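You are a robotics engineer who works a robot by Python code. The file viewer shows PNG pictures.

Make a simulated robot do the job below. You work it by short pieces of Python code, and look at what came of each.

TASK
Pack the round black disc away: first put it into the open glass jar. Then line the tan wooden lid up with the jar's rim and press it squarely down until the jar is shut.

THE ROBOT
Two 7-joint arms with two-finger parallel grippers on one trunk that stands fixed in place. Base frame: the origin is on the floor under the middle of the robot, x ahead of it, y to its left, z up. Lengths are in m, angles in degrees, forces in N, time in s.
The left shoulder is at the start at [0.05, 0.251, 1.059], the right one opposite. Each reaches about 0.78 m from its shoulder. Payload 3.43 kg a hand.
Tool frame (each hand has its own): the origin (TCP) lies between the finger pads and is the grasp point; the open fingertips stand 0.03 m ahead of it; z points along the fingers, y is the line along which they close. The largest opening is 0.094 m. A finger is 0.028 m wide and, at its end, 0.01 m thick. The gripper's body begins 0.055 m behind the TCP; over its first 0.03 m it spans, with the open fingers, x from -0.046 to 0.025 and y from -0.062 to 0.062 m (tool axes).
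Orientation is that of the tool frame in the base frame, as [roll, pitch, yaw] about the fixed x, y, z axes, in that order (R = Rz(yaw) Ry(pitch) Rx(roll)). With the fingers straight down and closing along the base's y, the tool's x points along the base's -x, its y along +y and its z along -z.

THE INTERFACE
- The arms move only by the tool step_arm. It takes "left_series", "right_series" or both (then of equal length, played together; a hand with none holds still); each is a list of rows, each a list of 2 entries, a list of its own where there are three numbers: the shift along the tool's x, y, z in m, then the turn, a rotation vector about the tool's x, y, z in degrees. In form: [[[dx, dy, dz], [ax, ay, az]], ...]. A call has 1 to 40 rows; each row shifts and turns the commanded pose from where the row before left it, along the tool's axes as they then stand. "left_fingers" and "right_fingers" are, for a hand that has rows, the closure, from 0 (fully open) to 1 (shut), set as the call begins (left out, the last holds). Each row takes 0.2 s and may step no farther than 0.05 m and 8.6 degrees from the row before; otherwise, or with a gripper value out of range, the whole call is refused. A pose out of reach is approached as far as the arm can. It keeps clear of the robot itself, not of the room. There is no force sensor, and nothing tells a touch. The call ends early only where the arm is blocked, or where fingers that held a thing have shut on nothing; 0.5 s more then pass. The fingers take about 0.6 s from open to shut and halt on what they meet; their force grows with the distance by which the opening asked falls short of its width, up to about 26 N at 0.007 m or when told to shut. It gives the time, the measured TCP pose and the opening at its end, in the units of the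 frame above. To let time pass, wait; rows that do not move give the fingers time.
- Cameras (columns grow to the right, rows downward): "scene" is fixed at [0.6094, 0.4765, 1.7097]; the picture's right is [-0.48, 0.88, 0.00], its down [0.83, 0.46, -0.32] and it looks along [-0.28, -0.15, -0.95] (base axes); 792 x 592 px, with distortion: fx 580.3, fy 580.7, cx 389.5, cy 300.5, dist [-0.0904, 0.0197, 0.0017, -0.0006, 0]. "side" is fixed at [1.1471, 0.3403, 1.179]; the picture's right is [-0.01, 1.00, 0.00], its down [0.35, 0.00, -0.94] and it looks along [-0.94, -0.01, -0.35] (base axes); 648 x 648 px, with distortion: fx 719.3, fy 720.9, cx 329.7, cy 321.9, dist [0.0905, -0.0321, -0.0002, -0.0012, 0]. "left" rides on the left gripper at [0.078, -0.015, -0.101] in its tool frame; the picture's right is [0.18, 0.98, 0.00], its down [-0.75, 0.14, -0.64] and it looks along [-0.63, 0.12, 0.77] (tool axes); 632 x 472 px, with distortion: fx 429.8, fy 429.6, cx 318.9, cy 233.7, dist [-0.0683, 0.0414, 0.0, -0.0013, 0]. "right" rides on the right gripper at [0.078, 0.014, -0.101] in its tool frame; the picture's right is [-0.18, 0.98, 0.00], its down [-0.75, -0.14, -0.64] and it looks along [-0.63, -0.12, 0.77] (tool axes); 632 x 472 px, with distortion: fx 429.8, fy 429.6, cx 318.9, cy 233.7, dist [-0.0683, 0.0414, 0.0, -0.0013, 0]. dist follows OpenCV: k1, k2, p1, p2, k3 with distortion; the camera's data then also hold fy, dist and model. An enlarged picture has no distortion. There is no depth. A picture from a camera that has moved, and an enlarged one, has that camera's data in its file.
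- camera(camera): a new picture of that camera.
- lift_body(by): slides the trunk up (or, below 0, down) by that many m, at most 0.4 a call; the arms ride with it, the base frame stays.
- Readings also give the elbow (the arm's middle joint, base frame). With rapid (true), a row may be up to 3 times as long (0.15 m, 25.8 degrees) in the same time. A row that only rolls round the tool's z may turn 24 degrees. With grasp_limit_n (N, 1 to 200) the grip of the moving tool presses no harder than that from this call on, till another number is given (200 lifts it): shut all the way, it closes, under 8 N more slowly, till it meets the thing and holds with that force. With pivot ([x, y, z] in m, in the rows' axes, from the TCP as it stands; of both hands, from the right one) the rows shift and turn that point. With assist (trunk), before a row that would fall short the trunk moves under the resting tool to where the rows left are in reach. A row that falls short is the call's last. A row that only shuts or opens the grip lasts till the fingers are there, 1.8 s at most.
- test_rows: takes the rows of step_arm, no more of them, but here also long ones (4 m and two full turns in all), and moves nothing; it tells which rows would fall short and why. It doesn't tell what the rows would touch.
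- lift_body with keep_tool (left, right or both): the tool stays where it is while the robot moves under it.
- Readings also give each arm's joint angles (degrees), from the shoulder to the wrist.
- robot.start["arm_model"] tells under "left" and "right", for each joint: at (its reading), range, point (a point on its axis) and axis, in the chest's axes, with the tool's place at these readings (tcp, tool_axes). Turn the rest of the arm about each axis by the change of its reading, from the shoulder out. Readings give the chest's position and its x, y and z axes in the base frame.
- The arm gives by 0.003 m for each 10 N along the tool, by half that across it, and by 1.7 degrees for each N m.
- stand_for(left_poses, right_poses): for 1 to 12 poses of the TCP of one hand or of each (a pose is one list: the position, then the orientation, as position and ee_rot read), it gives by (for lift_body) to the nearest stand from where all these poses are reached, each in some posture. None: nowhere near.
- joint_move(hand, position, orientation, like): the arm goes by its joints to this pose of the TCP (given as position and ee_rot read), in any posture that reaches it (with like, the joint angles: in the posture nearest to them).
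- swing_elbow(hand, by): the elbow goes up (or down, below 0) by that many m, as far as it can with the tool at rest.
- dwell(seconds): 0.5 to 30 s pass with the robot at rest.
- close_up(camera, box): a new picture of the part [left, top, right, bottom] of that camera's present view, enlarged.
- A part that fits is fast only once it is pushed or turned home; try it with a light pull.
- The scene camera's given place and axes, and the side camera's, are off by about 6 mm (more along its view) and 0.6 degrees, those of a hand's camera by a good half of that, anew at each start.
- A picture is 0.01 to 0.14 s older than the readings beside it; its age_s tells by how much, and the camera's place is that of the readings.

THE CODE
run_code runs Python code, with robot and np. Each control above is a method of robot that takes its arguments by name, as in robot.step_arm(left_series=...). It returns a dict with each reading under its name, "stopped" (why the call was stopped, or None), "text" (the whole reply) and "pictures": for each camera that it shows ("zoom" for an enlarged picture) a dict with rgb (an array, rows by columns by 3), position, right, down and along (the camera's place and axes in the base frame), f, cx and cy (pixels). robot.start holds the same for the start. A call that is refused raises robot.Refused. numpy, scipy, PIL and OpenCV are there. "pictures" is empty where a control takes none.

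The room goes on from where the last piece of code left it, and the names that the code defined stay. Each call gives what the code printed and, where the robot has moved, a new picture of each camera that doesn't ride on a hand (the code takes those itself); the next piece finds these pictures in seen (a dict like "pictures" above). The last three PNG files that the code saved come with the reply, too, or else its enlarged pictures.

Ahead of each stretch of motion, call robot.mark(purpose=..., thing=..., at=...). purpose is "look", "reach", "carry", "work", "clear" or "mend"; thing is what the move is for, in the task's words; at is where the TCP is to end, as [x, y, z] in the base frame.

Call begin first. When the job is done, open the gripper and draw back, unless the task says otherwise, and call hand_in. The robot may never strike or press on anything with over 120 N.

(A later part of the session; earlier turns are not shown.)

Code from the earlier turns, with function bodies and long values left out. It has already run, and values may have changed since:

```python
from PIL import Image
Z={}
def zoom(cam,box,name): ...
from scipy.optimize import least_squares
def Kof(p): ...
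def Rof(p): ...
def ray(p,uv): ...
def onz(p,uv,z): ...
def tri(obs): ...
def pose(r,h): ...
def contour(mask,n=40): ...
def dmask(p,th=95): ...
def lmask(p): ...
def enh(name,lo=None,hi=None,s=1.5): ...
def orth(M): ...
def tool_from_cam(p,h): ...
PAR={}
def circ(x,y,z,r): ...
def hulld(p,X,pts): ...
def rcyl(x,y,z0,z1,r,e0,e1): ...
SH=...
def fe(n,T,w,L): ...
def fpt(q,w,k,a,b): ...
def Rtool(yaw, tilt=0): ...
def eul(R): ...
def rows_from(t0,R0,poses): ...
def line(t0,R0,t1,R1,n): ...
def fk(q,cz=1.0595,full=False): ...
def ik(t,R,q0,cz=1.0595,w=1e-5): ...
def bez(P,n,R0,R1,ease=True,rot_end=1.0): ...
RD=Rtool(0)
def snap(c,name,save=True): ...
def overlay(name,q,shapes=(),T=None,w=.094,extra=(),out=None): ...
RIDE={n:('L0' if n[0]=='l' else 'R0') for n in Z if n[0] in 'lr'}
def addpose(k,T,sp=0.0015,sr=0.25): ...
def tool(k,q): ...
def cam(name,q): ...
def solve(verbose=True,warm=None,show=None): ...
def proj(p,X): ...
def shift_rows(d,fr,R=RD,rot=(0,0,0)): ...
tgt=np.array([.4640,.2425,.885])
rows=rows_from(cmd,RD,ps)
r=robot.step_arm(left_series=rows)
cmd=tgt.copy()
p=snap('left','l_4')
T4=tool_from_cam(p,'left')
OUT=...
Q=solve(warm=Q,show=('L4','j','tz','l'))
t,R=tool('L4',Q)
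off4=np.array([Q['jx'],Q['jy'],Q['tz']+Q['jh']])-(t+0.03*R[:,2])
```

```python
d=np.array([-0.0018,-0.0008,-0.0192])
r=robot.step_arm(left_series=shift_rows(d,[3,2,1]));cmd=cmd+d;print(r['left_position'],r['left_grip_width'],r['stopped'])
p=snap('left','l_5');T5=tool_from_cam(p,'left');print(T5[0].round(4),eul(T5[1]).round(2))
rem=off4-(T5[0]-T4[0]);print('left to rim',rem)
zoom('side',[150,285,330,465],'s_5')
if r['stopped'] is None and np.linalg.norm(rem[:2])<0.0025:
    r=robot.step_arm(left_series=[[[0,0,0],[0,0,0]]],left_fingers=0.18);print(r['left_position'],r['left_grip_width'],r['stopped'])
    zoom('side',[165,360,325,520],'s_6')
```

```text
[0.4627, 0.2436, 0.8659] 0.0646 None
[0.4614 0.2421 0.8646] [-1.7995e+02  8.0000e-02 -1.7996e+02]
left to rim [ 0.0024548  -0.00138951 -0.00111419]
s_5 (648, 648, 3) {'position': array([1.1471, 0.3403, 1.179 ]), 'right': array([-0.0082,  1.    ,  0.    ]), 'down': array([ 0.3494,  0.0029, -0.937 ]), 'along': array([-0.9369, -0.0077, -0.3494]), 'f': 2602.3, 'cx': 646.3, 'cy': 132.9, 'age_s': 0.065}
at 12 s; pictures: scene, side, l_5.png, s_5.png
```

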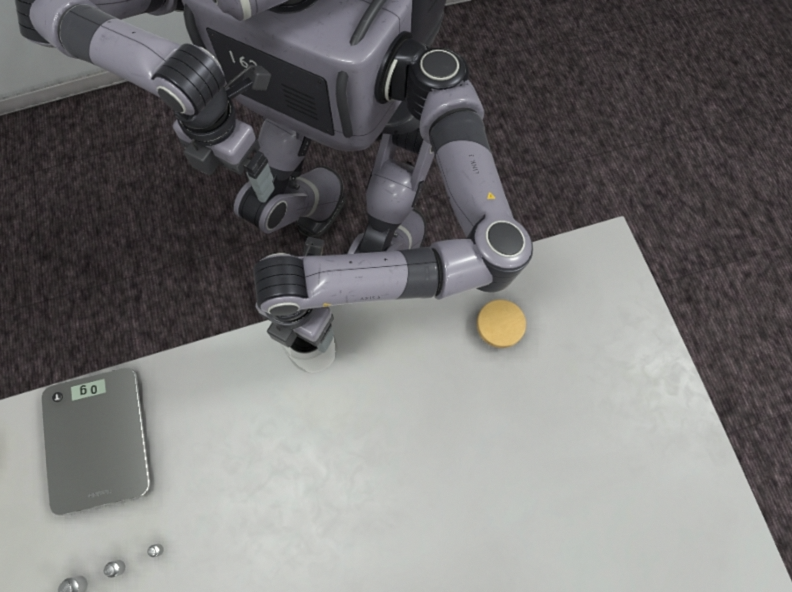

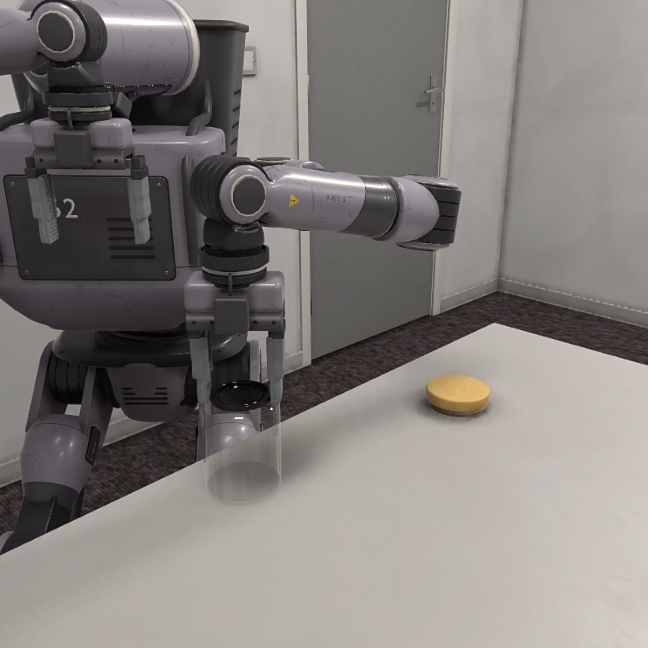

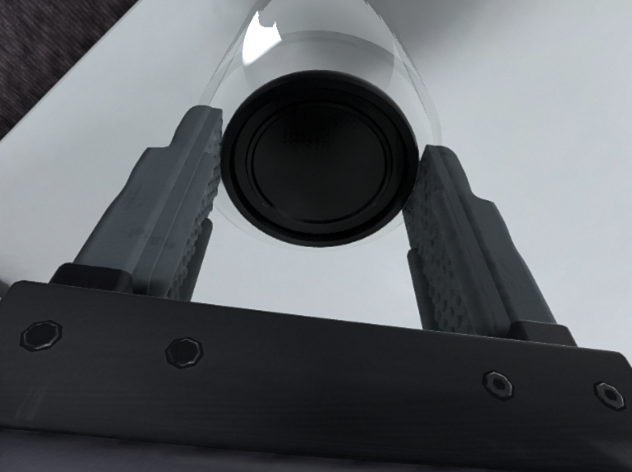

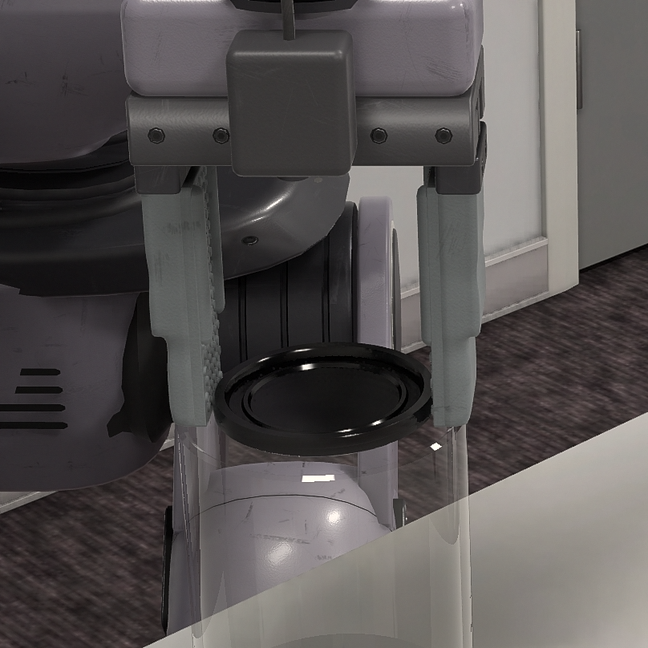

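```python
zoom('left',[150,10,490,264],'l_5z');enh('l_5z')
addpose('L5',T5);RIDE['l_5']=RIDE['l_5z']='L5'
fe('s_5','L5',.0646,[('c',-1,-1,(205,426)),('c',-1,1,(434.5,426)),('s',-1,-2,(156,135)),('s',-1,-1,(220.5,135)),('s',-1,1,(379,135)),('s',-1,2,(443.5,135))])
OUT+=[('l_5','rimo',[(320,31),(441,135),(198,104)])]
Q=solve(warm=Q,show=('L5',),verbose=False)
t,R=tool('L5',Q);off5=np.array([Q['jx'],Q['jy'],Q['tz']+Q['jh']])-(t+0.03*R[:,2]);print('rim - tips',off5,eul(R))
overlay('l_5z',Q,['rimo','rimi'],out='l_5zo')
```

```text
l_5z (472, 632, 3) {'position': array([0.3837, 0.2275, 0.9655]), 'right': array([-0.1843,  0.9829, -0.0011]), 'down': array([0.7511, 0.1416, 0.6447]), 'along': array([ 0.6339,  0.118 , -0.7643]), 'f': 781.0, 'cx': 313.0, 'cy': 416.4, 'age_s': 0.087}

L5t0=0.0010±0.0007; L5r0=0.0033±0.0024; L5t1=0.0005±0.0007; L5r1=0.0005±0.0038; L5t2=0.0002±0.0007; L5r2=-0.0000±0.0040
rim - tips [ 0.00083384 -0.00091347 -0.00223083] [ 1.79862248e+02  4.95237647e-02 -1.79964628e+02]
at 12 s; pictures: l_5z.png, l_5z_e.png, l_5zo.png
```

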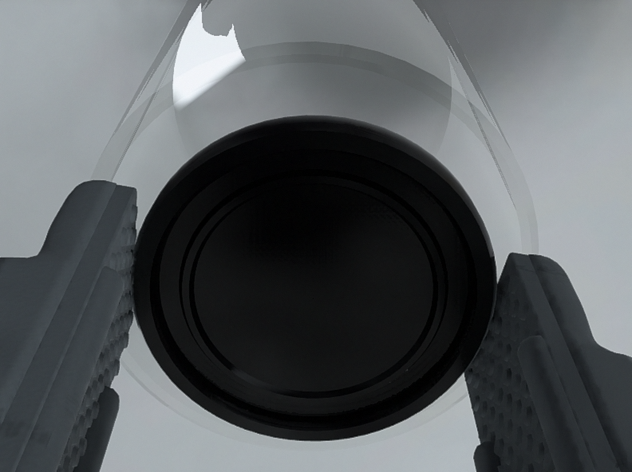

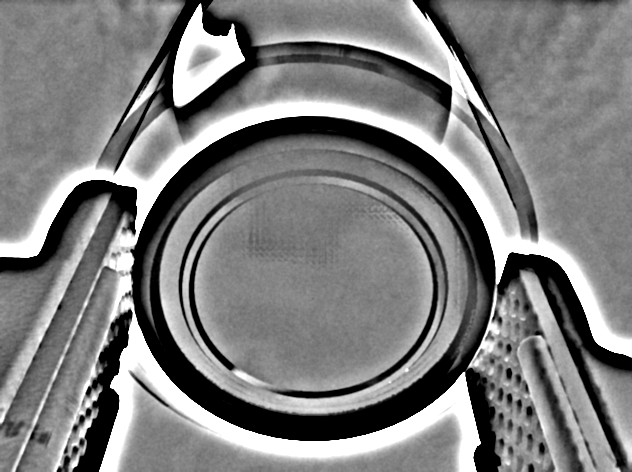

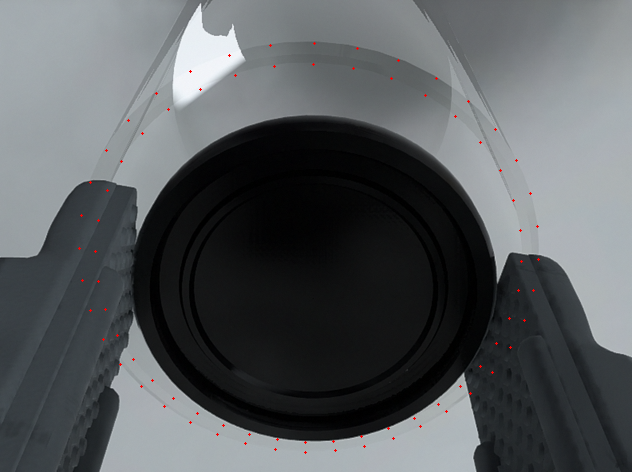

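```python
robot.mark(purpose='clear',thing='round black disc',at=cmd.round(4).tolist())
r=robot.step_arm(left_series=[[[0,0,0],[0,0,0]]],left_fingers=0.16);print(r['t'],r['left_position'],r['left_grip_width'],r['stopped'])
zoom('side',[175,370,315,510],'s_6')
snap('left','l_6');print(cmd)
```

```text
12.6 [0.4627, 0.2436, 0.8658] 0.0785 None
s_6 (648, 648, 3) {'position': array([1.1471, 0.3403, 1.179 ]), 'right': array([-0.0082,  1.    ,  0.    ]), 'down': array([ 0.3494,  0.0029, -0.937 ]), 'along': array([-0.9369, -0.0077, -0.3494]), 'f': 3344.7, 'cx': 715.5, 'cy': -221.0, 'age_s': 0.064}
[0.4622 0.2417 0.8658]
at 13 s; pictures: scene, side, s_6.png, l_6.png
```

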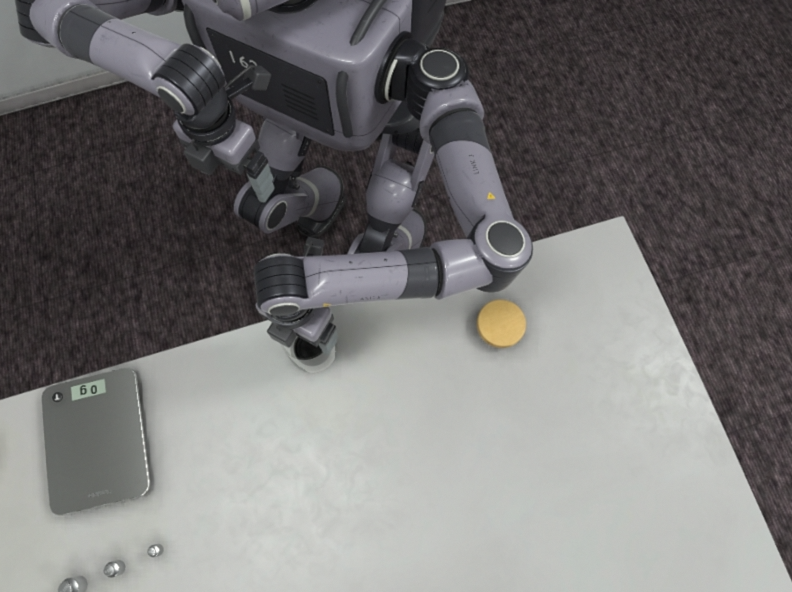

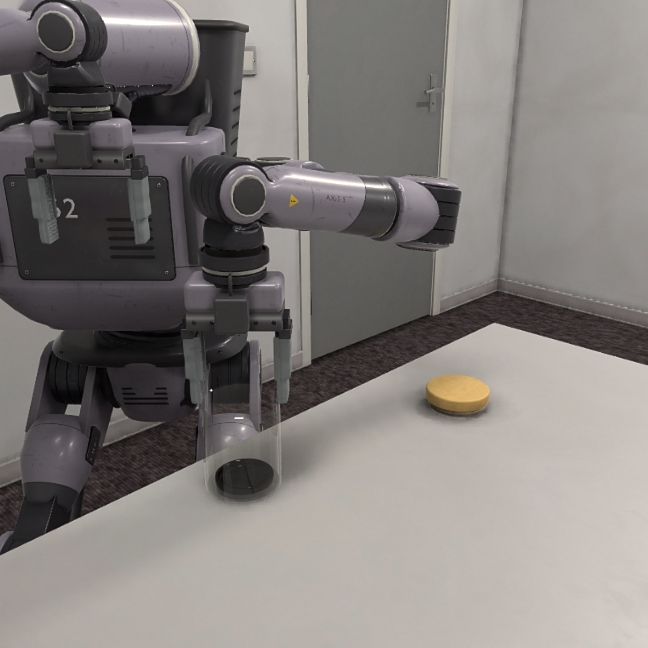

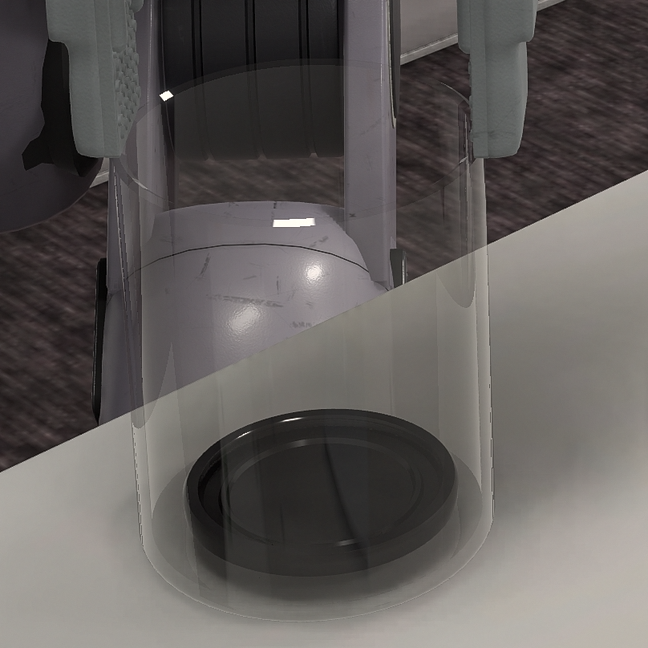

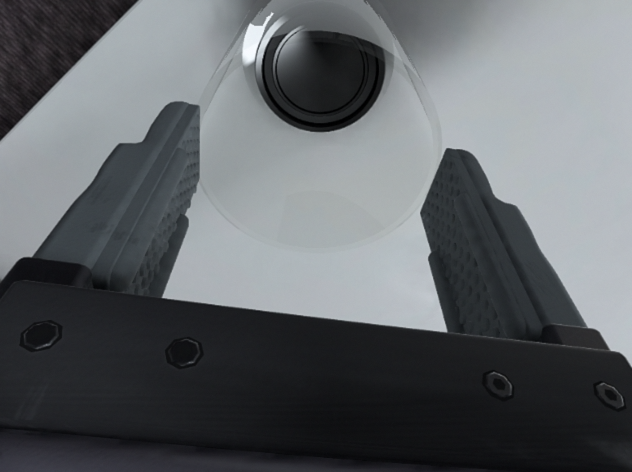

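```python
cmd_jar=cmd.copy()
tgt=np.array([.2690,.5088,.802])
ps=bez([cmd,cmd+[-.01,.014,.055],tgt+[.02,-.03,.09],tgt],14,RD,RD)
rows=rows_from(cmd,RD,ps)
print(np.array([p[0] for p in ps]).round(3));tx=robot.test_rows(left_series=rows)['text'];print(tx);assert 'every row' in tx
robot.mark(purpose='reach',thing='tan wooden lid',at=[.269,.509,.772])
r=robot.step_arm(left_series=rows,left_fingers=0.0);print(r['text']);cmd=tgt.copy()
p=snap('left','l_7');T7=tool_from_cam(p,'left');print(T7[0].round(4),eul(T7[1]).round(2))
zoom('side',[392,300,522,430],'s_7')
```

```text
[[0.46  0.245 0.873]
 [0.449 0.26  0.884]
 [0.431 0.284 0.892]
 [0.413 0.309 0.894]
 [0.395 0.334 0.893]
 [0.377 0.359 0.89 ]
 [0.359 0.384 0.885]
 [0.341 0.409 0.878]
 [0.323 0.433 0.869]
 [0.306 0.456 0.858]
 [0.29  0.478 0.843]
 [0.277 0.498 0.823]
 [0.27  0.507 0.808]
 [0.269 0.509 0.802]]
every row is in reach
t: 15.8
left_position: [0.2691, 0.5091, 0.8001]
left_ee_rot: [179.9, 0.2, 179.8]
left_grip_width: 0.0942
left_joint angles: [86.0, 107.0, -84.6, 117.2, 91.8, -90.7, 10.2]
left_elbow: [-0.0166, 0.5397, 0.9855]
right_position: [0.3341, 0.0674, 1.0031]
right_ee_rot: [180.0, -0.1, -180.0]
right_grip_width: 0.094
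right_joint angles: [123.3, -3.3, -85.6, 78.7, -57.6, 98.0, -94.4]
right_elbow: [0.2939, -0.2172, 1.1415]
left joints allow a turn about the tool's z of: [180.0, -160.0]
trunk travel left (down, up): [-0.195, 0.237]
chest position: [0.0005, 0.0006, 0.9783]
chest axes: [[1.0, 0.0, 0.0], [0.0, 1.0, 0.0], [0.0, 0.0, 1.0]]
[0.2713 0.5105 0.7985] [-1.7999e+02  1.1000e-01  1.7994e+02]
s_7 (648, 648, 3) {'position': array([1.1471, 0.3403, 1.179 ]), 'right': array([-0.0082,  1.    ,  0.    ]), 'down': array([ 0.3494,  0.0029, -0.937 ]), 'along': array([-0.9369, -0.0077, -0.3494]), 'f': 3599.8, 'cx': -310.2, 'cy': 109.2, 'age_s': 0.076}
at 16 s; pictures: scene, side, l_7.png, s_7.png
```

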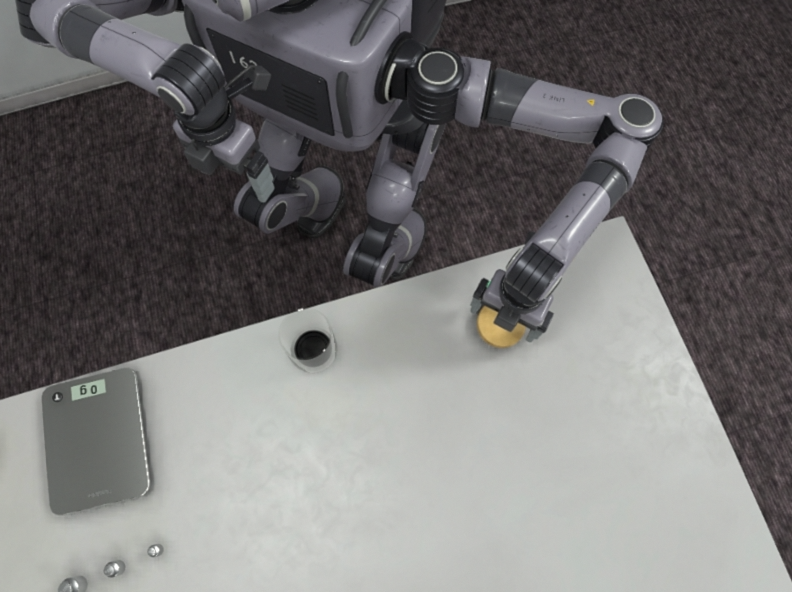

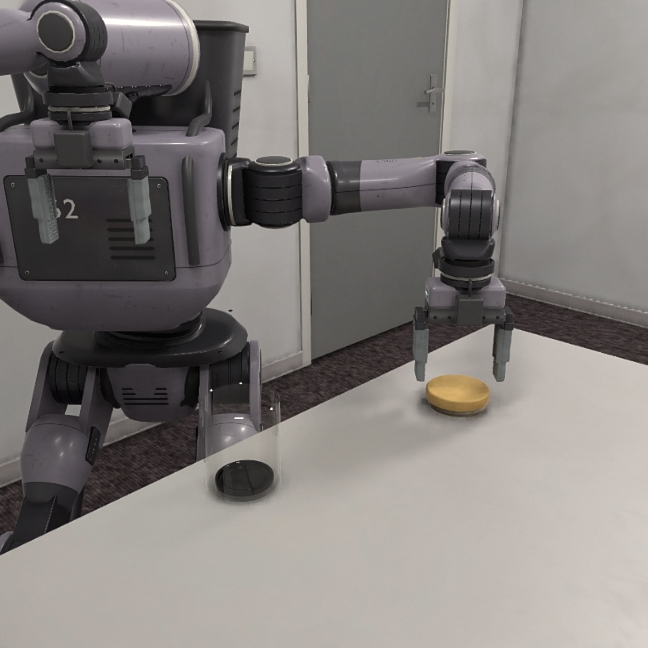

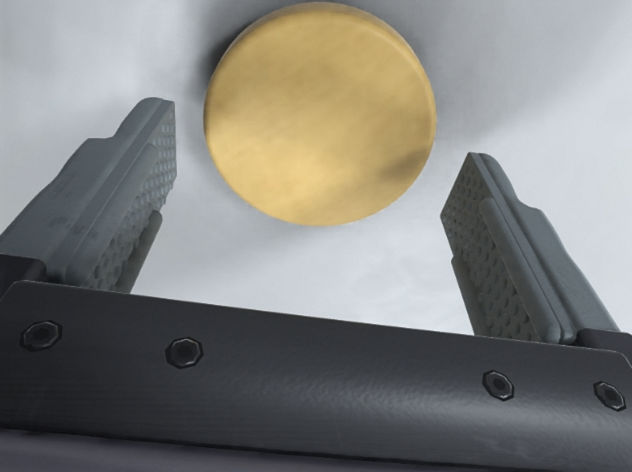

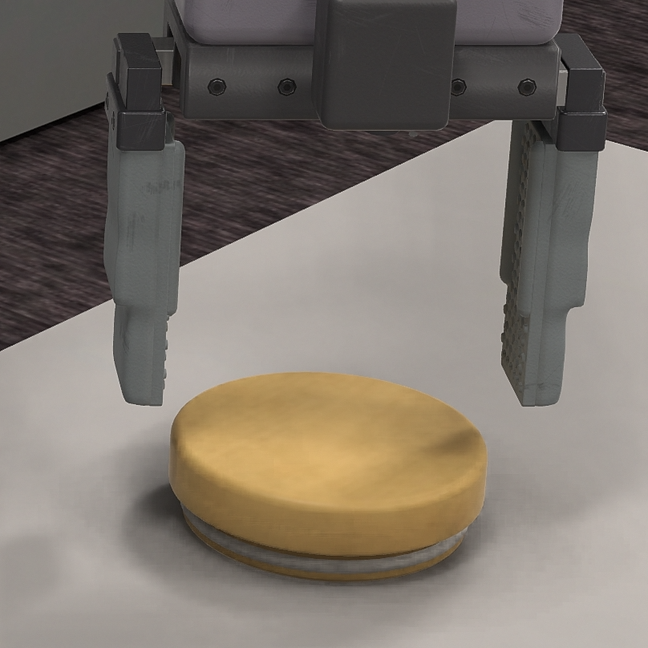

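```python
addpose('L7',T7);RIDE['l_7']='L7'
OUT.append(('l_7','lid',contour(lmask(Z['l_7']),24)))
fe('s_7','L7',.094,[('c',-1,-1,(162,405.5)),('c',-1,1,(522,406)),('c',1,1,(501,369)),('s',-1,-2,(216.5,87)),('s',-1,-1,(286.5,87)),('s',-1,1,(458,87.5)),('s',-1,2,(527.5,87.5))])
Q=solve(warm=Q,show=('L7','l','tz','pr'))
t,R=tool('L7',Q);off7=np.array([Q['lx'],Q['ly'],Q['tz']+Q['lh']])-(t+0.03*R[:,2]);print('lid top - tips',off7,eul(R),t)
```

```text
s_disc disc 1.59 | c_disc disc 0.54 | l_disc disc 1.01 | s_lid lid 0.58 | s_lid plug 0.56 | c_lid lid 0.38 | l_0 lid 0.43 | s_jar rimo 1.01 | s_jar floor 1.0 | s_jar jar 2.13 | c_jar rimo 1.42 | c_jar rimi 1.07 | c_jar jar 1.37 | r_jar rimo 0.71 | r_jar jar 0.7 | r_jar floor 0.87 | l_jar rimo 1.28 | l_jar jar 1.42 | l_1 disc 0.89 | l_2 disc 0.44 | l_4z rimo 0.64 | l_4z rimi 0.28 | l_4z floor 0.77 | l_4z jar 3.7 | l_5 rimo 0.23 | l_7 lid 0.61 | 
 s_7 c 1 1 [ 0.7 -5.1]
lt0=0.0011±0.0001; lr0=-0.0020±0.0015; lt1=0.0001±0.0004; lr1=0.0079±0.0011; lt2=0.0061±0.0005; lr2=-0.0000±0.0011; tz=0.7295±0.0009; lx=0.2689±0.0008; ly=0.5095±0.0008; lr=0.0426±0.0002; lh=0.0249±0.0005; lt=0.0150±0.0005; pr=0.0375±0.0005; L7t0=-0.0012±0.0008; L7r0=0.0023±0.0021; L7t1=-0.0010±0.0007; L7r1=-0.0020±0.0038; L7t2=0.0010±0.0008; L7r2=-0.0012±0.0038
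lid top - tips [-1.29044953e-03 -8.29240114e-05 -1.50749135e-02] [179.87748457   0.22194607 179.87307747] [0.27012137 0.50953233 0.79954706]
at 16 s; pictures: none, as the robot has not moved
```

```python
d=np.array([-0.0010,0.0,-0.0265])
r=robot.step_arm(left_series=shift_rows(d,[3,3,2,1]));cmd=cmd+d;print(r['left_position'],r['left_grip_width'],r['stopped'])
assert r['stopped'] is None
r=robot.step_arm(left_series=[[[0,0,0],[0,0,0]]],left_fingers=1.0,grasp_limit_n=200);print(r['left_position'],r['left_ee_rot'],r['left_grip_width'],r['stopped'])
p=snap('left','l_8');T8=tool_from_cam(p,'left');print(T8[0].round(4),eul(T8[1]).round(2))
zoom('side',[392,310,522,440],'s_8')
```

```text
[0.2672, 0.5084, 0.7756] 0.0942 None
[0.2672, 0.5086, 0.7752] [179.9, 0.2, 179.9] 0.0835 None
[0.268  0.5086 0.7736] [-1.7995e+02  1.0000e-02  1.7993e+02]
s_8 (648, 648, 3) {'position': array([1.1471, 0.3403, 1.179 ]), 'right': array([-0.0082,  1.    ,  0.    ]), 'down': array([ 0.3494,  0.0029, -0.937 ]), 'along': array([-0.9369, -0.0077, -0.3494]), 'f': 3602.1, 'cx': -310.6, 'cy': 59.4, 'age_s': 0.09}
at 18 s; pictures: scene, side, l_8.png, s_8.png
```

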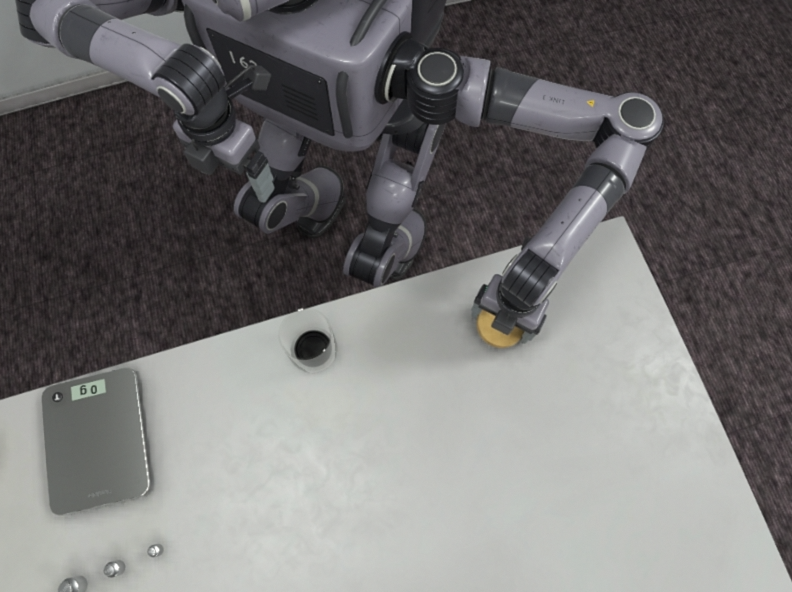

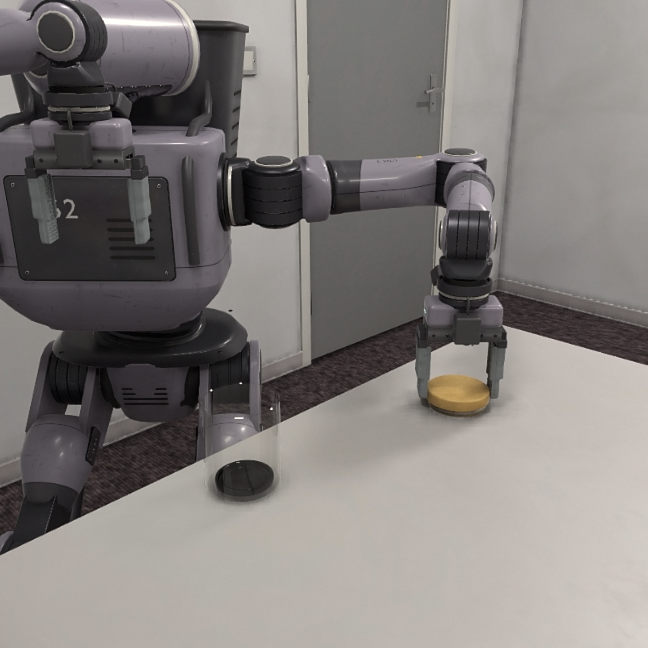

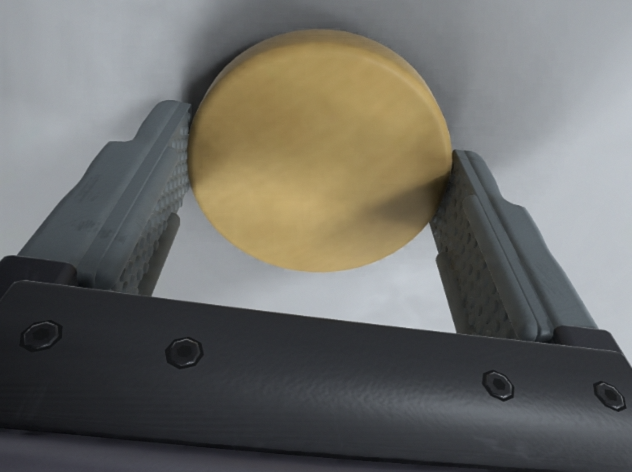

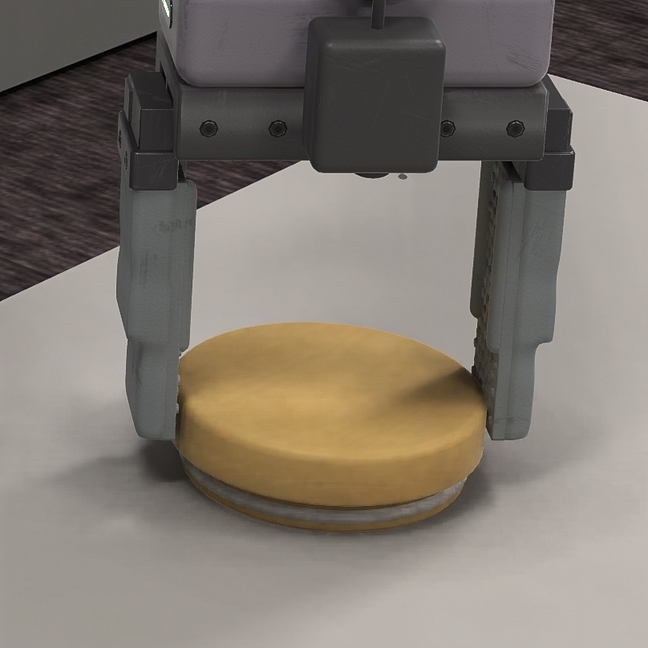

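```python
addpose('L8',T8);RIDE['l_8']='L8'
PAR.update(mx=(Q['lx'],0.0005),my=(Q['ly'],0.001))
SH['lid8']=lambda q:rcyl(q['mx'],q['my'],q['tz']+q['lh']-q['lt'],q['tz']+q['lh'],q['lr'],0.0005,0.0025)
OUT.append(('l_8','lid8',contour(lmask(Z['l_8']),24)))
c=contour(lmask(Z['s_8']),40);OUT.append(('s_8','lid8',np.vstack([c[(c[:,1]<360)&(c[:,0]>190)&(c[:,0]<465)],[(335,506)]])))
fe('s_8','L8',.0835,[('c',-1,-1,(176,439.5)),('c',-1,1,(492.5,440)),('s',-1,-2,(208.5,128)),('s',-1,-1,(278,128)),('s',-1,1,(447,128.5)),('s',-1,2,(515.5,128.5))])
Q=solve(warm=Q,show=('L8','l','m','tz','pr'),verbose=False)
t,R=tool('L8',Q);lid_tool=R.T@(np.array([Q['mx'],Q['my'],Q['tz']+Q['lh']])-t);lid_n=R.T@[0,0,1.]
print('lid top in tool',lid_tool,lid_n)
lo=RD@lid_tool
tgt=cmd_jar+np.array([off5[0]-lo[0],off5[1]-lo[1],0]);tgt[2]=0.888
ps=bez([cmd,cmd+[0,0,.09],tgt+[-.07,.10,.05],tgt],15,RD,RD)
rows=rows_from(cmd,RD,ps)
print(np.array([p[0] for p in ps]).round(3));tx=robot.test_rows(left_series=rows)['text'];print(tx);assert 'every row' in tx
assert abs(lid_tool[2]-0.019)<0.003 and np.linalg.norm(lid_tool[:2])<0.004
robot.mark(purpose='carry',thing='tan wooden lid',at=tgt.round(4).tolist())
r=robot.step_arm(left_series=rows);print(r['text']);cmd=tgt.copy()
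p=snap('left','l_9');T9=tool_from_cam(p,'left');print(T9[0].round(4),eul(T9[1]).round(2))
zoom('side',[160,280,320,440],'s_9')
zoom('scene',[242,290,374,389],'c_9')
```

```text
lt0=0.0011±0.0001; lr0=-0.0020±0.0015; lt1=0.0001±0.0004; lr1=0.0079±0.0011; lt2=0.0061±0.0005; lr2=-0.0001±0.0011; tz=0.7294±0.0008; lx=0.2690±0.0005; ly=0.5095±0.0006; lr=0.0425±0.0001; lh=0.0250±0.0005; lt=0.0152±0.0004; pr=0.0376±0.0005; L8t0=0.0002±0.0004; L8r0=0.0049±0.0026; L8t1=0.0005±0.0006; L8r1=0.0014±0.0037; L8t2=0.0005±0.0007; L8r2=-0.0001±0.0040; mx=0.2689±0.0004; my=0.5093±0.0006
lid top in tool [-0.00072456  0.00017352  0.01973898] [ 0.00119559  0.00397608 -0.99999138]
[[0.268 0.508 0.784]
 [0.272 0.503 0.804]
 [0.282 0.489 0.828]
 [0.296 0.471 0.848]
 [0.311 0.45  0.864]
 [0.327 0.428 0.877]
 [0.344 0.405 0.887]
 [0.361 0.381 0.895]
 [0.379 0.357 0.901]
 [0.397 0.333 0.904]
 [0.414 0.308 0.904]
 [0.432 0.284 0.902]
 [0.449 0.259 0.896]
 [0.459 0.245 0.89 ]
 [0.462 0.241 0.888]]
every row is in reach
t: 21.5
left_position: [0.4615, 0.2411, 0.8878]
left_ee_rot: [179.9, 0.2, 179.9]
left_grip_width: 0.0835
left_joint angles: [97.4, 45.2, -81.8, 95.8, 96.6, -102.7, 51.8]
left_elbow: [0.2717, 0.4502, 1.0131]
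right_position: [0.3341, 0.0674, 1.0031]
right_ee_rot: [180.0, -0.1, -180.0]
right_grip_width: 0.094
right_joint angles: [123.2, -3.3, -85.6, 78.8, -57.6, 97.9, -94.3]
right_elbow: [0.2967, -0.2133, 1.1405]
left joints allow a turn about the tool's z of: [220.0, -120.0]
trunk travel left (down, up): [-0.195, 0.237]
chest position: [-0.0003, 0.0016, 0.98]
chest axes: [[1.0, 0.0, -0.0001], [0.0, 1.0, 0.0], [0.0001, 0.0, 1.0]]
[0.4614 0.2401 0.8865] [-1.7996e+02  1.0000e-02 -1.7996e+02]
s_9 (648, 648, 3) {'position': array([1.1471, 0.3403, 1.179 ]), 'right': array([-0.0082,  1.    ,  0.    ]), 'down': array([ 0.3494,  0.0029, -0.937 ]), 'along': array([-0.9369, -0.0077, -0.3494]), 'f': 2924.9, 'cx': 686.5, 'cy': 169.8, 'age_s': 0.068}
c_9 (588, 792, 3) {'position': array([0.6094, 0.4765, 1.7097]), 'right': array([-0.4836,  0.8753,  0.    ]), 'down': array([ 0.8303,  0.4587, -0.3165]), 'along': array([-0.277 , -0.1531, -0.9486]), 'f': 3425.8, 'cx': 880.0, 'cy': 62.5, 'age_s': 0.069}
at 21 s; pictures: scene, side, l_9.png, s_9.png, c_9.png
```

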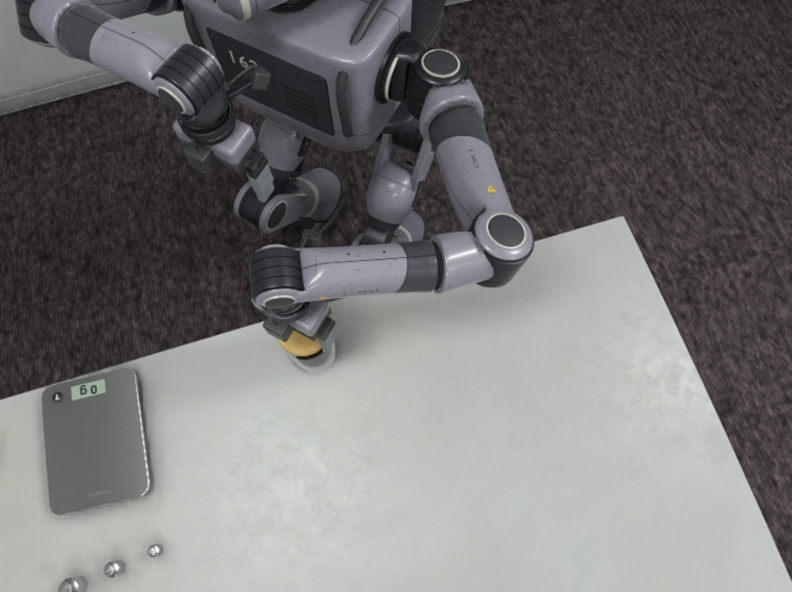

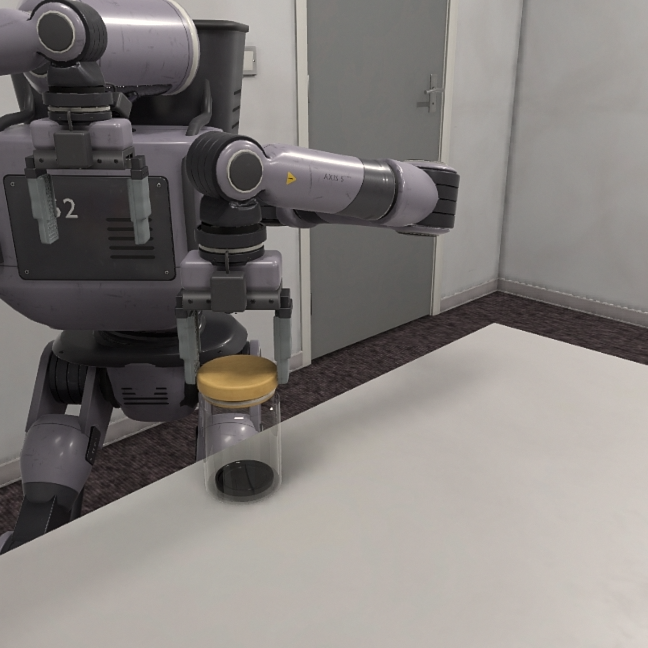

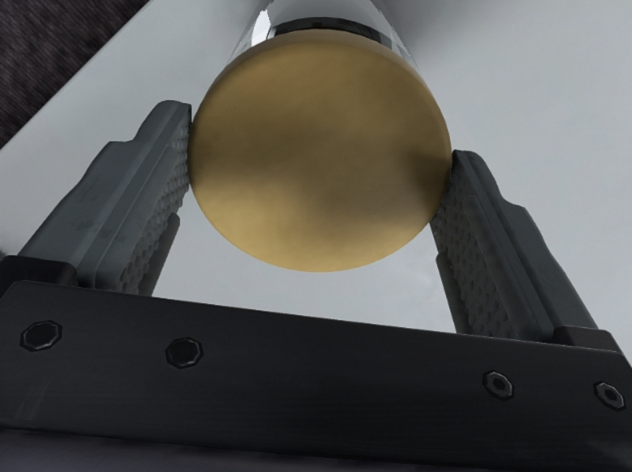

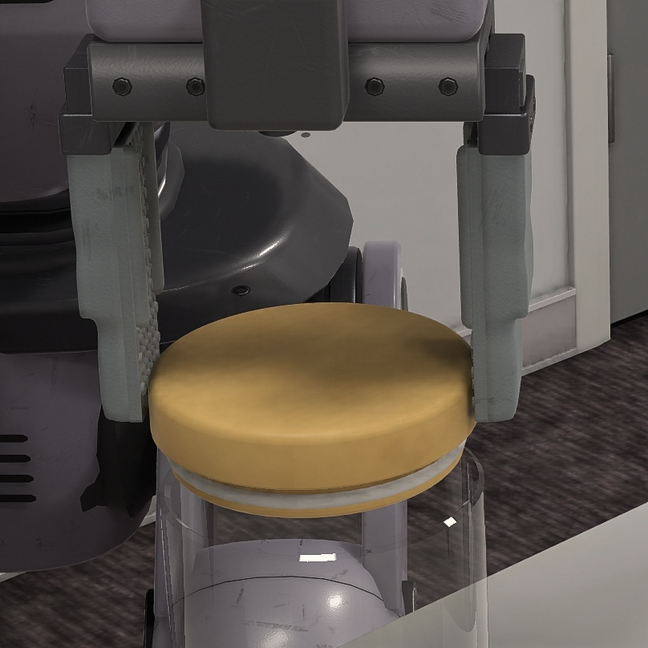

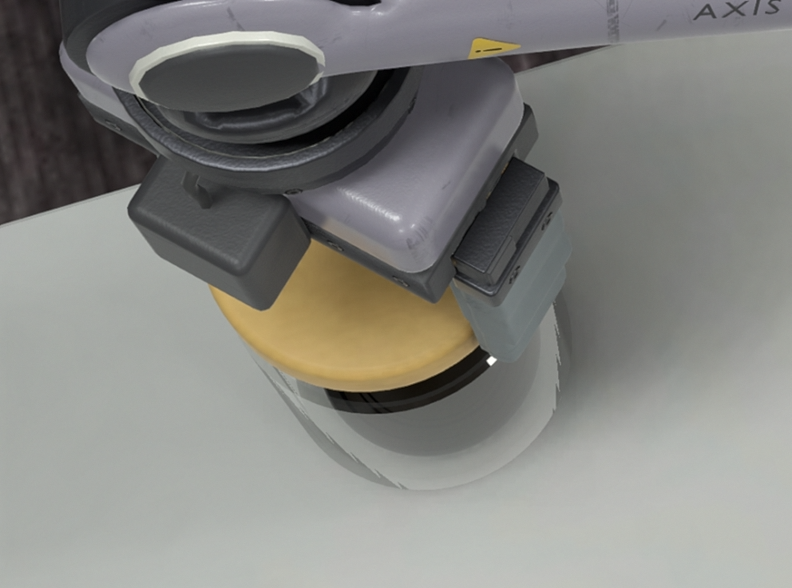

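```python
addpose('L9',T9);RIDE['l_9']='L9'
def held(k,q,X):
    t8,R8=tool('L8',q);t,R=tool(k,q);return (np.array(X)-t8)@R8@R.T+t
SH['lid9']=lambda q:held('L9',q,SH['lid8'](q))
SH['plug9']=lambda q:held('L9',q,circ(q['mx'],q['my'],q['tz'],q['pr']))
print('in-hand shift px',np.abs(contour(lmask(Z['l_9']),200).mean(0)-contour(lmask(Z['l_8']),200).mean(0)))
c=contour(lmask(Z['s_9']),40);OUT.append(('s_9','lid9',np.vstack([c[(c[:,1]<380)&(c[:,0]>152)&(c[:,0]<440)],[(310,490),(149,400)]])))
OUT.append(('s_9','plug9',[(310,517.5)]))
c=contour(lmask(Z['c_9']),60);c=c[(c[:,1]>352)|((c[:,0]<250)&(c[:,1]>312))];OUT.append(('c_9','lid9',c))
fe('s_9','L9',.0835,[('c',-1,-1,(142,421)),('c',-1,1,(476,422)),('s',-1,-2,(122.5,86.5)),('s',-1,-1,(196,86.5)),('s',-1,1,(375,86.5)),('s',-1,2,(448.5,86.5))])
fe('c_9','L9',.0835,[('s',-1,1,(334,246)),('s',-1,2,(401,281))])
OUT.append(('s_9','rimo',[(156,493),(484,480),(317,562)]))
OUT.append(('c_9','rimo',[(378,414)]))
Q=solve(warm=Q,show=('L9','j','tz','pr'))
top=held('L9',Q,[[Q['mx'],Q['my'],Q['tz']+Q['lh']],[Q['mx'],Q['my'],Q['tz']+Q['lh']-Q['lt']],[Q['mx'],Q['my'],Q['tz']]])
rim=np.array([Q['jx'],Q['jy'],Q['tz']+Q['jh']]);print('rim - (top, flange, plug)\n',(rim-top).round(4),'normal',(top[0]-top[2])/Q['lh'])
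overlay('s_9',Q,['lid9','plug9','rimo'],out='s_9o');overlay('c_9',Q,['lid9','rimo'],out='c_9o')
snap('right','r_9');
```

```text
in-hand shift px [3.00189179 1.27105874]
s_disc disc 1.6 | c_disc disc 0.55 | l_disc disc 1.04 | s_lid lid 0.61 | s_lid plug 0.58 | c_lid lid 0.49 | l_0 lid 0.45 | s_jar rimo 0.93 | s_jar floor 1.04 | s_jar jar 2.29 | c_jar rimo 1.52 | c_jar rimi 0.98 | c_jar jar 1.39 | r_jar rimo 0.74 | r_jar jar 0.72 | r_jar floor 0.89 | l_jar rimo 1.18 | l_jar jar 1.48 | l_1 disc 0.88 | l_2 disc 0.44 | l_4z rimo 0.68 | l_4z rimi 0.26 | l_4z floor 0.73 | l_4z jar 3.75 | l_5 rimo 0.21 | l_7 lid 0.58 | l_8 lid8 2.59 | s_8 lid8 0.44 | s_9 lid9 0.62 | s_9 plug9 0.53 | c_9 lid9 0.48 | s_9 rimo 1.76 | c_9 rimo 0.43 | 
 s_7 c 1 1 [ 0.6 -5. ]
tz=0.7294±0.0008; pr=0.0376±0.0005; jx=0.4635±0.0006; jy=0.2417±0.0006; jr=0.0426±0.0001; ji=0.0396±0.0001; jh=0.1030±0.0004; jf=0.0039±0.0004; L9t0=0.0002±0.0006; L9r0=0.0026±0.0021; L9t1=0.0004±0.0006; L9r1=-0.0014±0.0028; L9t2=-0.0001±0.0006; L9r2=0.0014±0.0039
rim - (top, flange, plug)
 [[ 0.0011  0.001  -0.0343]
 [ 0.001   0.001  -0.0192]
 [ 0.001   0.0011 -0.0094]] normal [-9.16748369e-04  1.82040500e-03  9.99997923e-01]
at 21 s; pictures: s_9o.png, c_9o.png, r_9.png
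```

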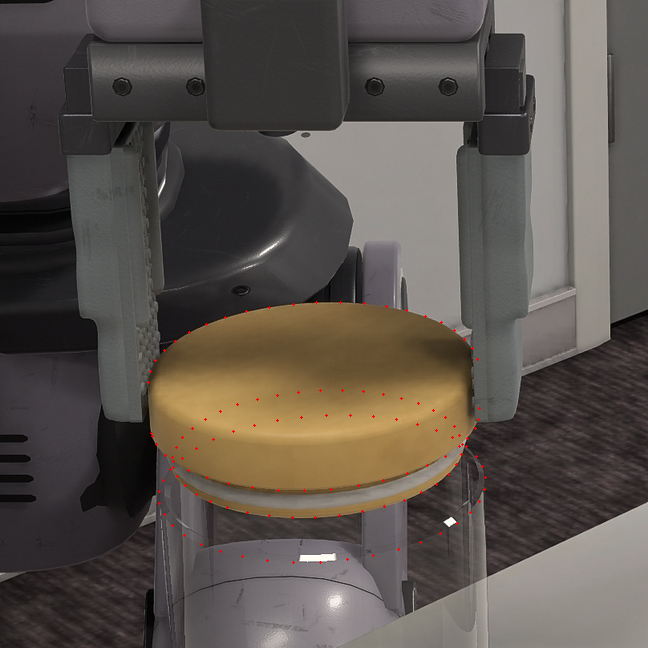

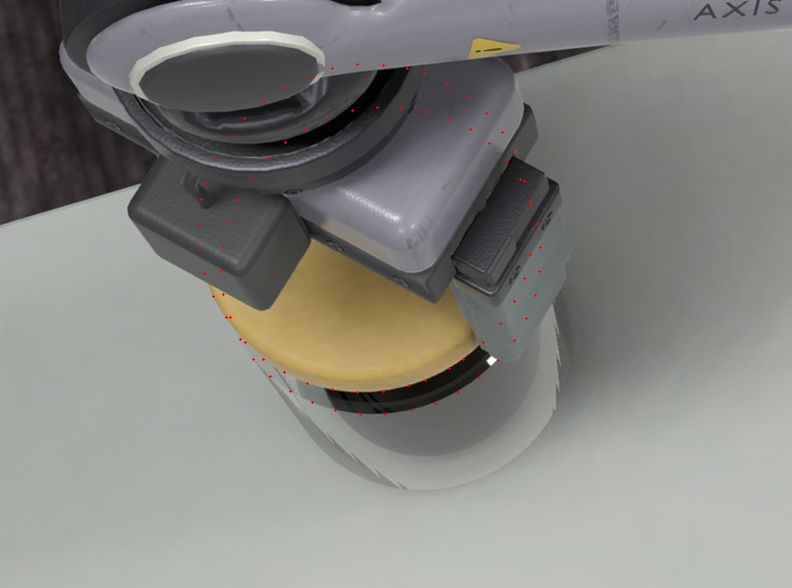

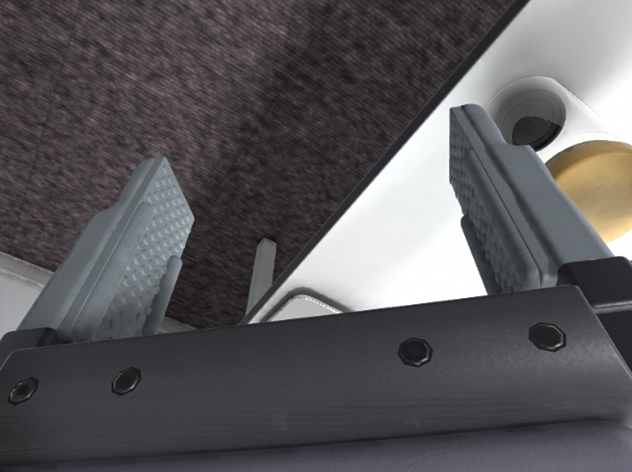

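```python
rows=shift_rows([0.0011,0.0008,-0.005],[1])+shift_rows([0,0,-0.0062],[3,2])
robot.mark(purpose='carry',thing='tan wooden lid',at=(cmd+[0.0011,0.0008,-0.0112]).round(4).tolist())
r=robot.step_arm(left_series=rows);cmd=cmd+[0.0011,0.0008,-0.0112];print(r['left_position'],r['left_ee_rot'],r['left_grip_width'],r['stopped'],cmd)
def lidfit(k,show=True):
    snap('left','l_'+k,show)
    for c,n,b in [('side','s_',[160,300,320,460]),('scene','c_',[242,290,374,389])]:
        Z[n+k]=robot.close_up(camera=c,box=b)['pictures']['zoom']
        if show: Image.fromarray(Z[n+k]['rgb']).save(n+k+'.png')
    cs=contour(lmask(Z['s_'+k]),120);y0=cs[:,1].min()
    cs=cs[((cs[:,1]<y0+60)&(cs[:,0]>175)&(cs[:,0]<440))]
    cc=contour(lmask(Z['c_'+k]),120);y1=cc[:,1].max();x0=cc[:,0].min()
    cc=cc[(cc[:,1]>y1-36)|((cc[:,0]<x0+50)&(cc[:,1]>y1-72))]
    ps,pc=cam('s_'+k,Q),cam('c_'+k,Q)
    def f(v):
        X=rcyl(rim[0]+v[0],rim[1]+v[1],rim[2]+v[2],rim[2]+v[2]+Q['lt'],Q['lr'],0.0005,0.0025)
        return np.r_[hulld(ps,X,cs),hulld(pc,X,cc)]
    s=least_squares(f,[0,0,0.004],x_scale=1e-3,loss='soft_l1')
    print('lid offset x,y and flange gap (mm)',(s.x*1000).round(2),'rms',np.sqrt((s.fun**2).mean()).round(2))
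    return s.x
lidfit('10')
```

```text
[0.4637, 0.2421, 0.8765] [179.9, 0.2, 179.9] 0.0835 None [0.46340928 0.24141301 0.8768    ]
lid offset x,y and flange gap (mm) [1.09 0.3  8.09] rms 0.37
at 22 s; pictures: scene, side, l_10.png, s_10.png, c_10.png
```

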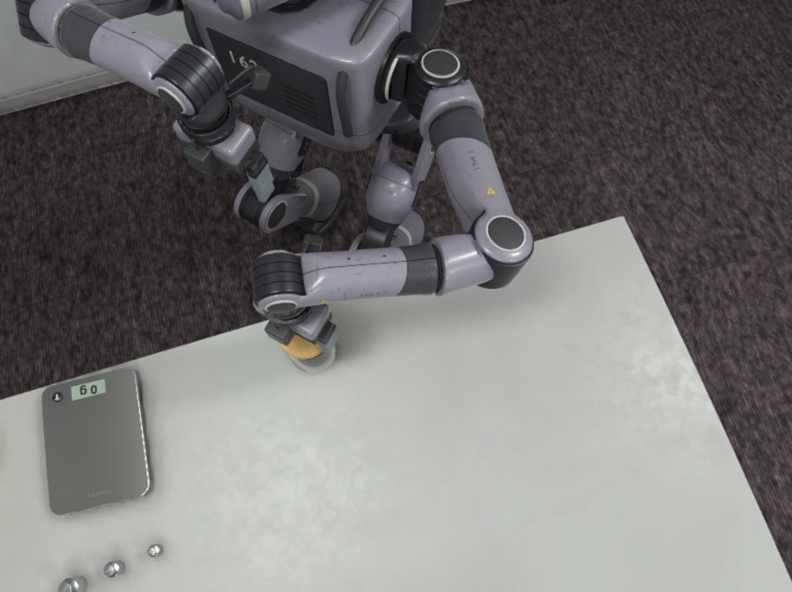

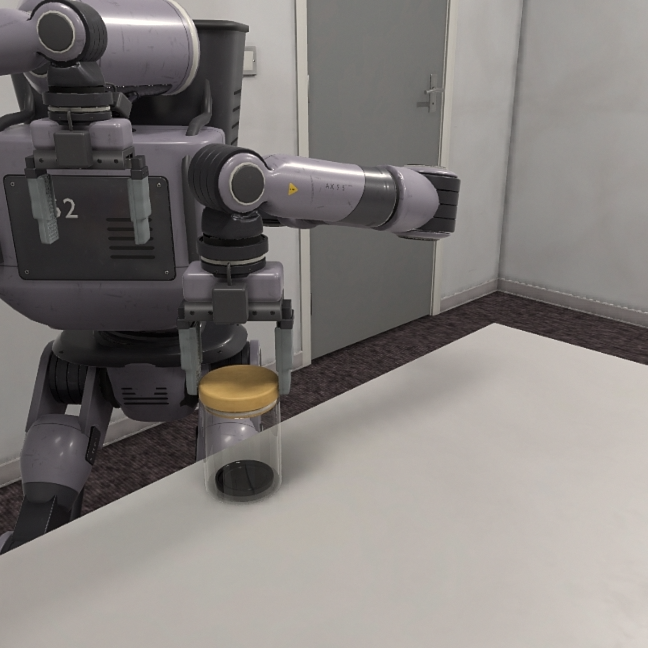

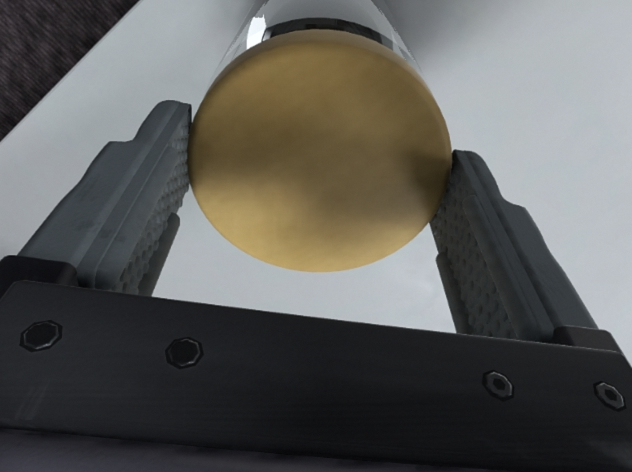

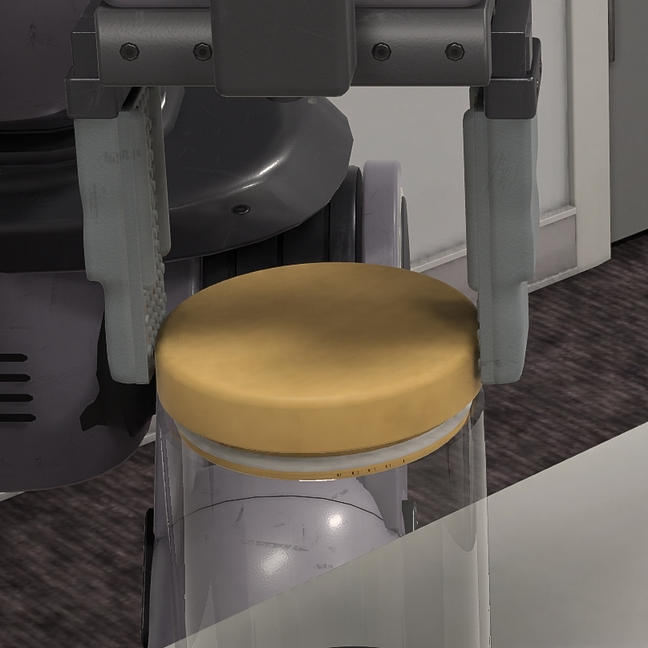

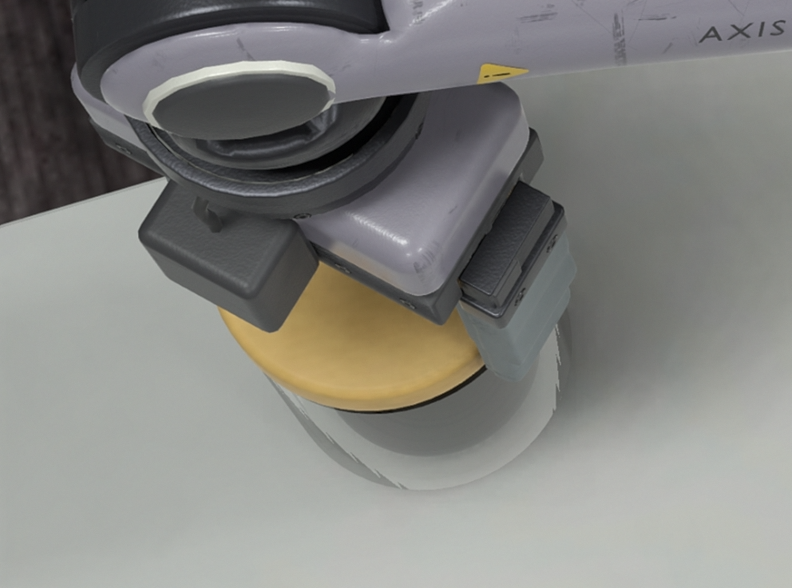

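```python
ZR=[[0,0,0],[0,0,0]]
rows=shift_rows([-0.0007,-0.0002,-0.003],[1])+shift_rows([0,0,-0.013],[3,3,3,2,2])+[ZR]
robot.mark(purpose='work',thing='tan wooden lid',at=(cmd+[-0.0007,-0.0002,-0.0085]).round(4).tolist())
r=robot.step_arm(left_series=rows);cmd=cmd+[-0.0007,-0.0002,-0.016];print(r['text'],r['stopped'],cmd)
lidfit('11')
```

```text
t: 23.9
left_position: [0.4623, 0.2416, 0.8679]
left_ee_rot: [180.0, 0.6, 179.9]
left_grip_width: 0.0835
left_joint angles: [95.1, 45.9, -82.2, 96.9, 94.6, -100.5, 51.6]
left_elbow: [0.2691, 0.4514, 1.0016]
right_position: [0.3344, 0.0667, 1.0033]
right_ee_rot: [180.0, 0.0, -180.0]
right_grip_width: 0.094
right_joint angles: [123.2, -3.3, -85.6, 78.9, -57.6, 97.9, -94.3]
right_elbow: [0.2967, -0.2133, 1.1405]
left joints allow a turn about the tool's z of: [220.0, -120.0]
trunk travel left (down, up): [-0.195, 0.237]
chest position: [-0.0015, -0.0012, 0.9792]
chest axes: [[1.0, 0.0, 0.0012], [0.0, 1.0, 0.0006], [-0.0012, -0.0006, 1.0]] None [0.46270928 0.24121301 0.8608    ]
lid offset x,y and flange gap (mm) [-0.04 -0.19  0.46] rms 0.36
at 24 s; pictures: scene, side, l_11.png, s_11.png, c_11.png
```

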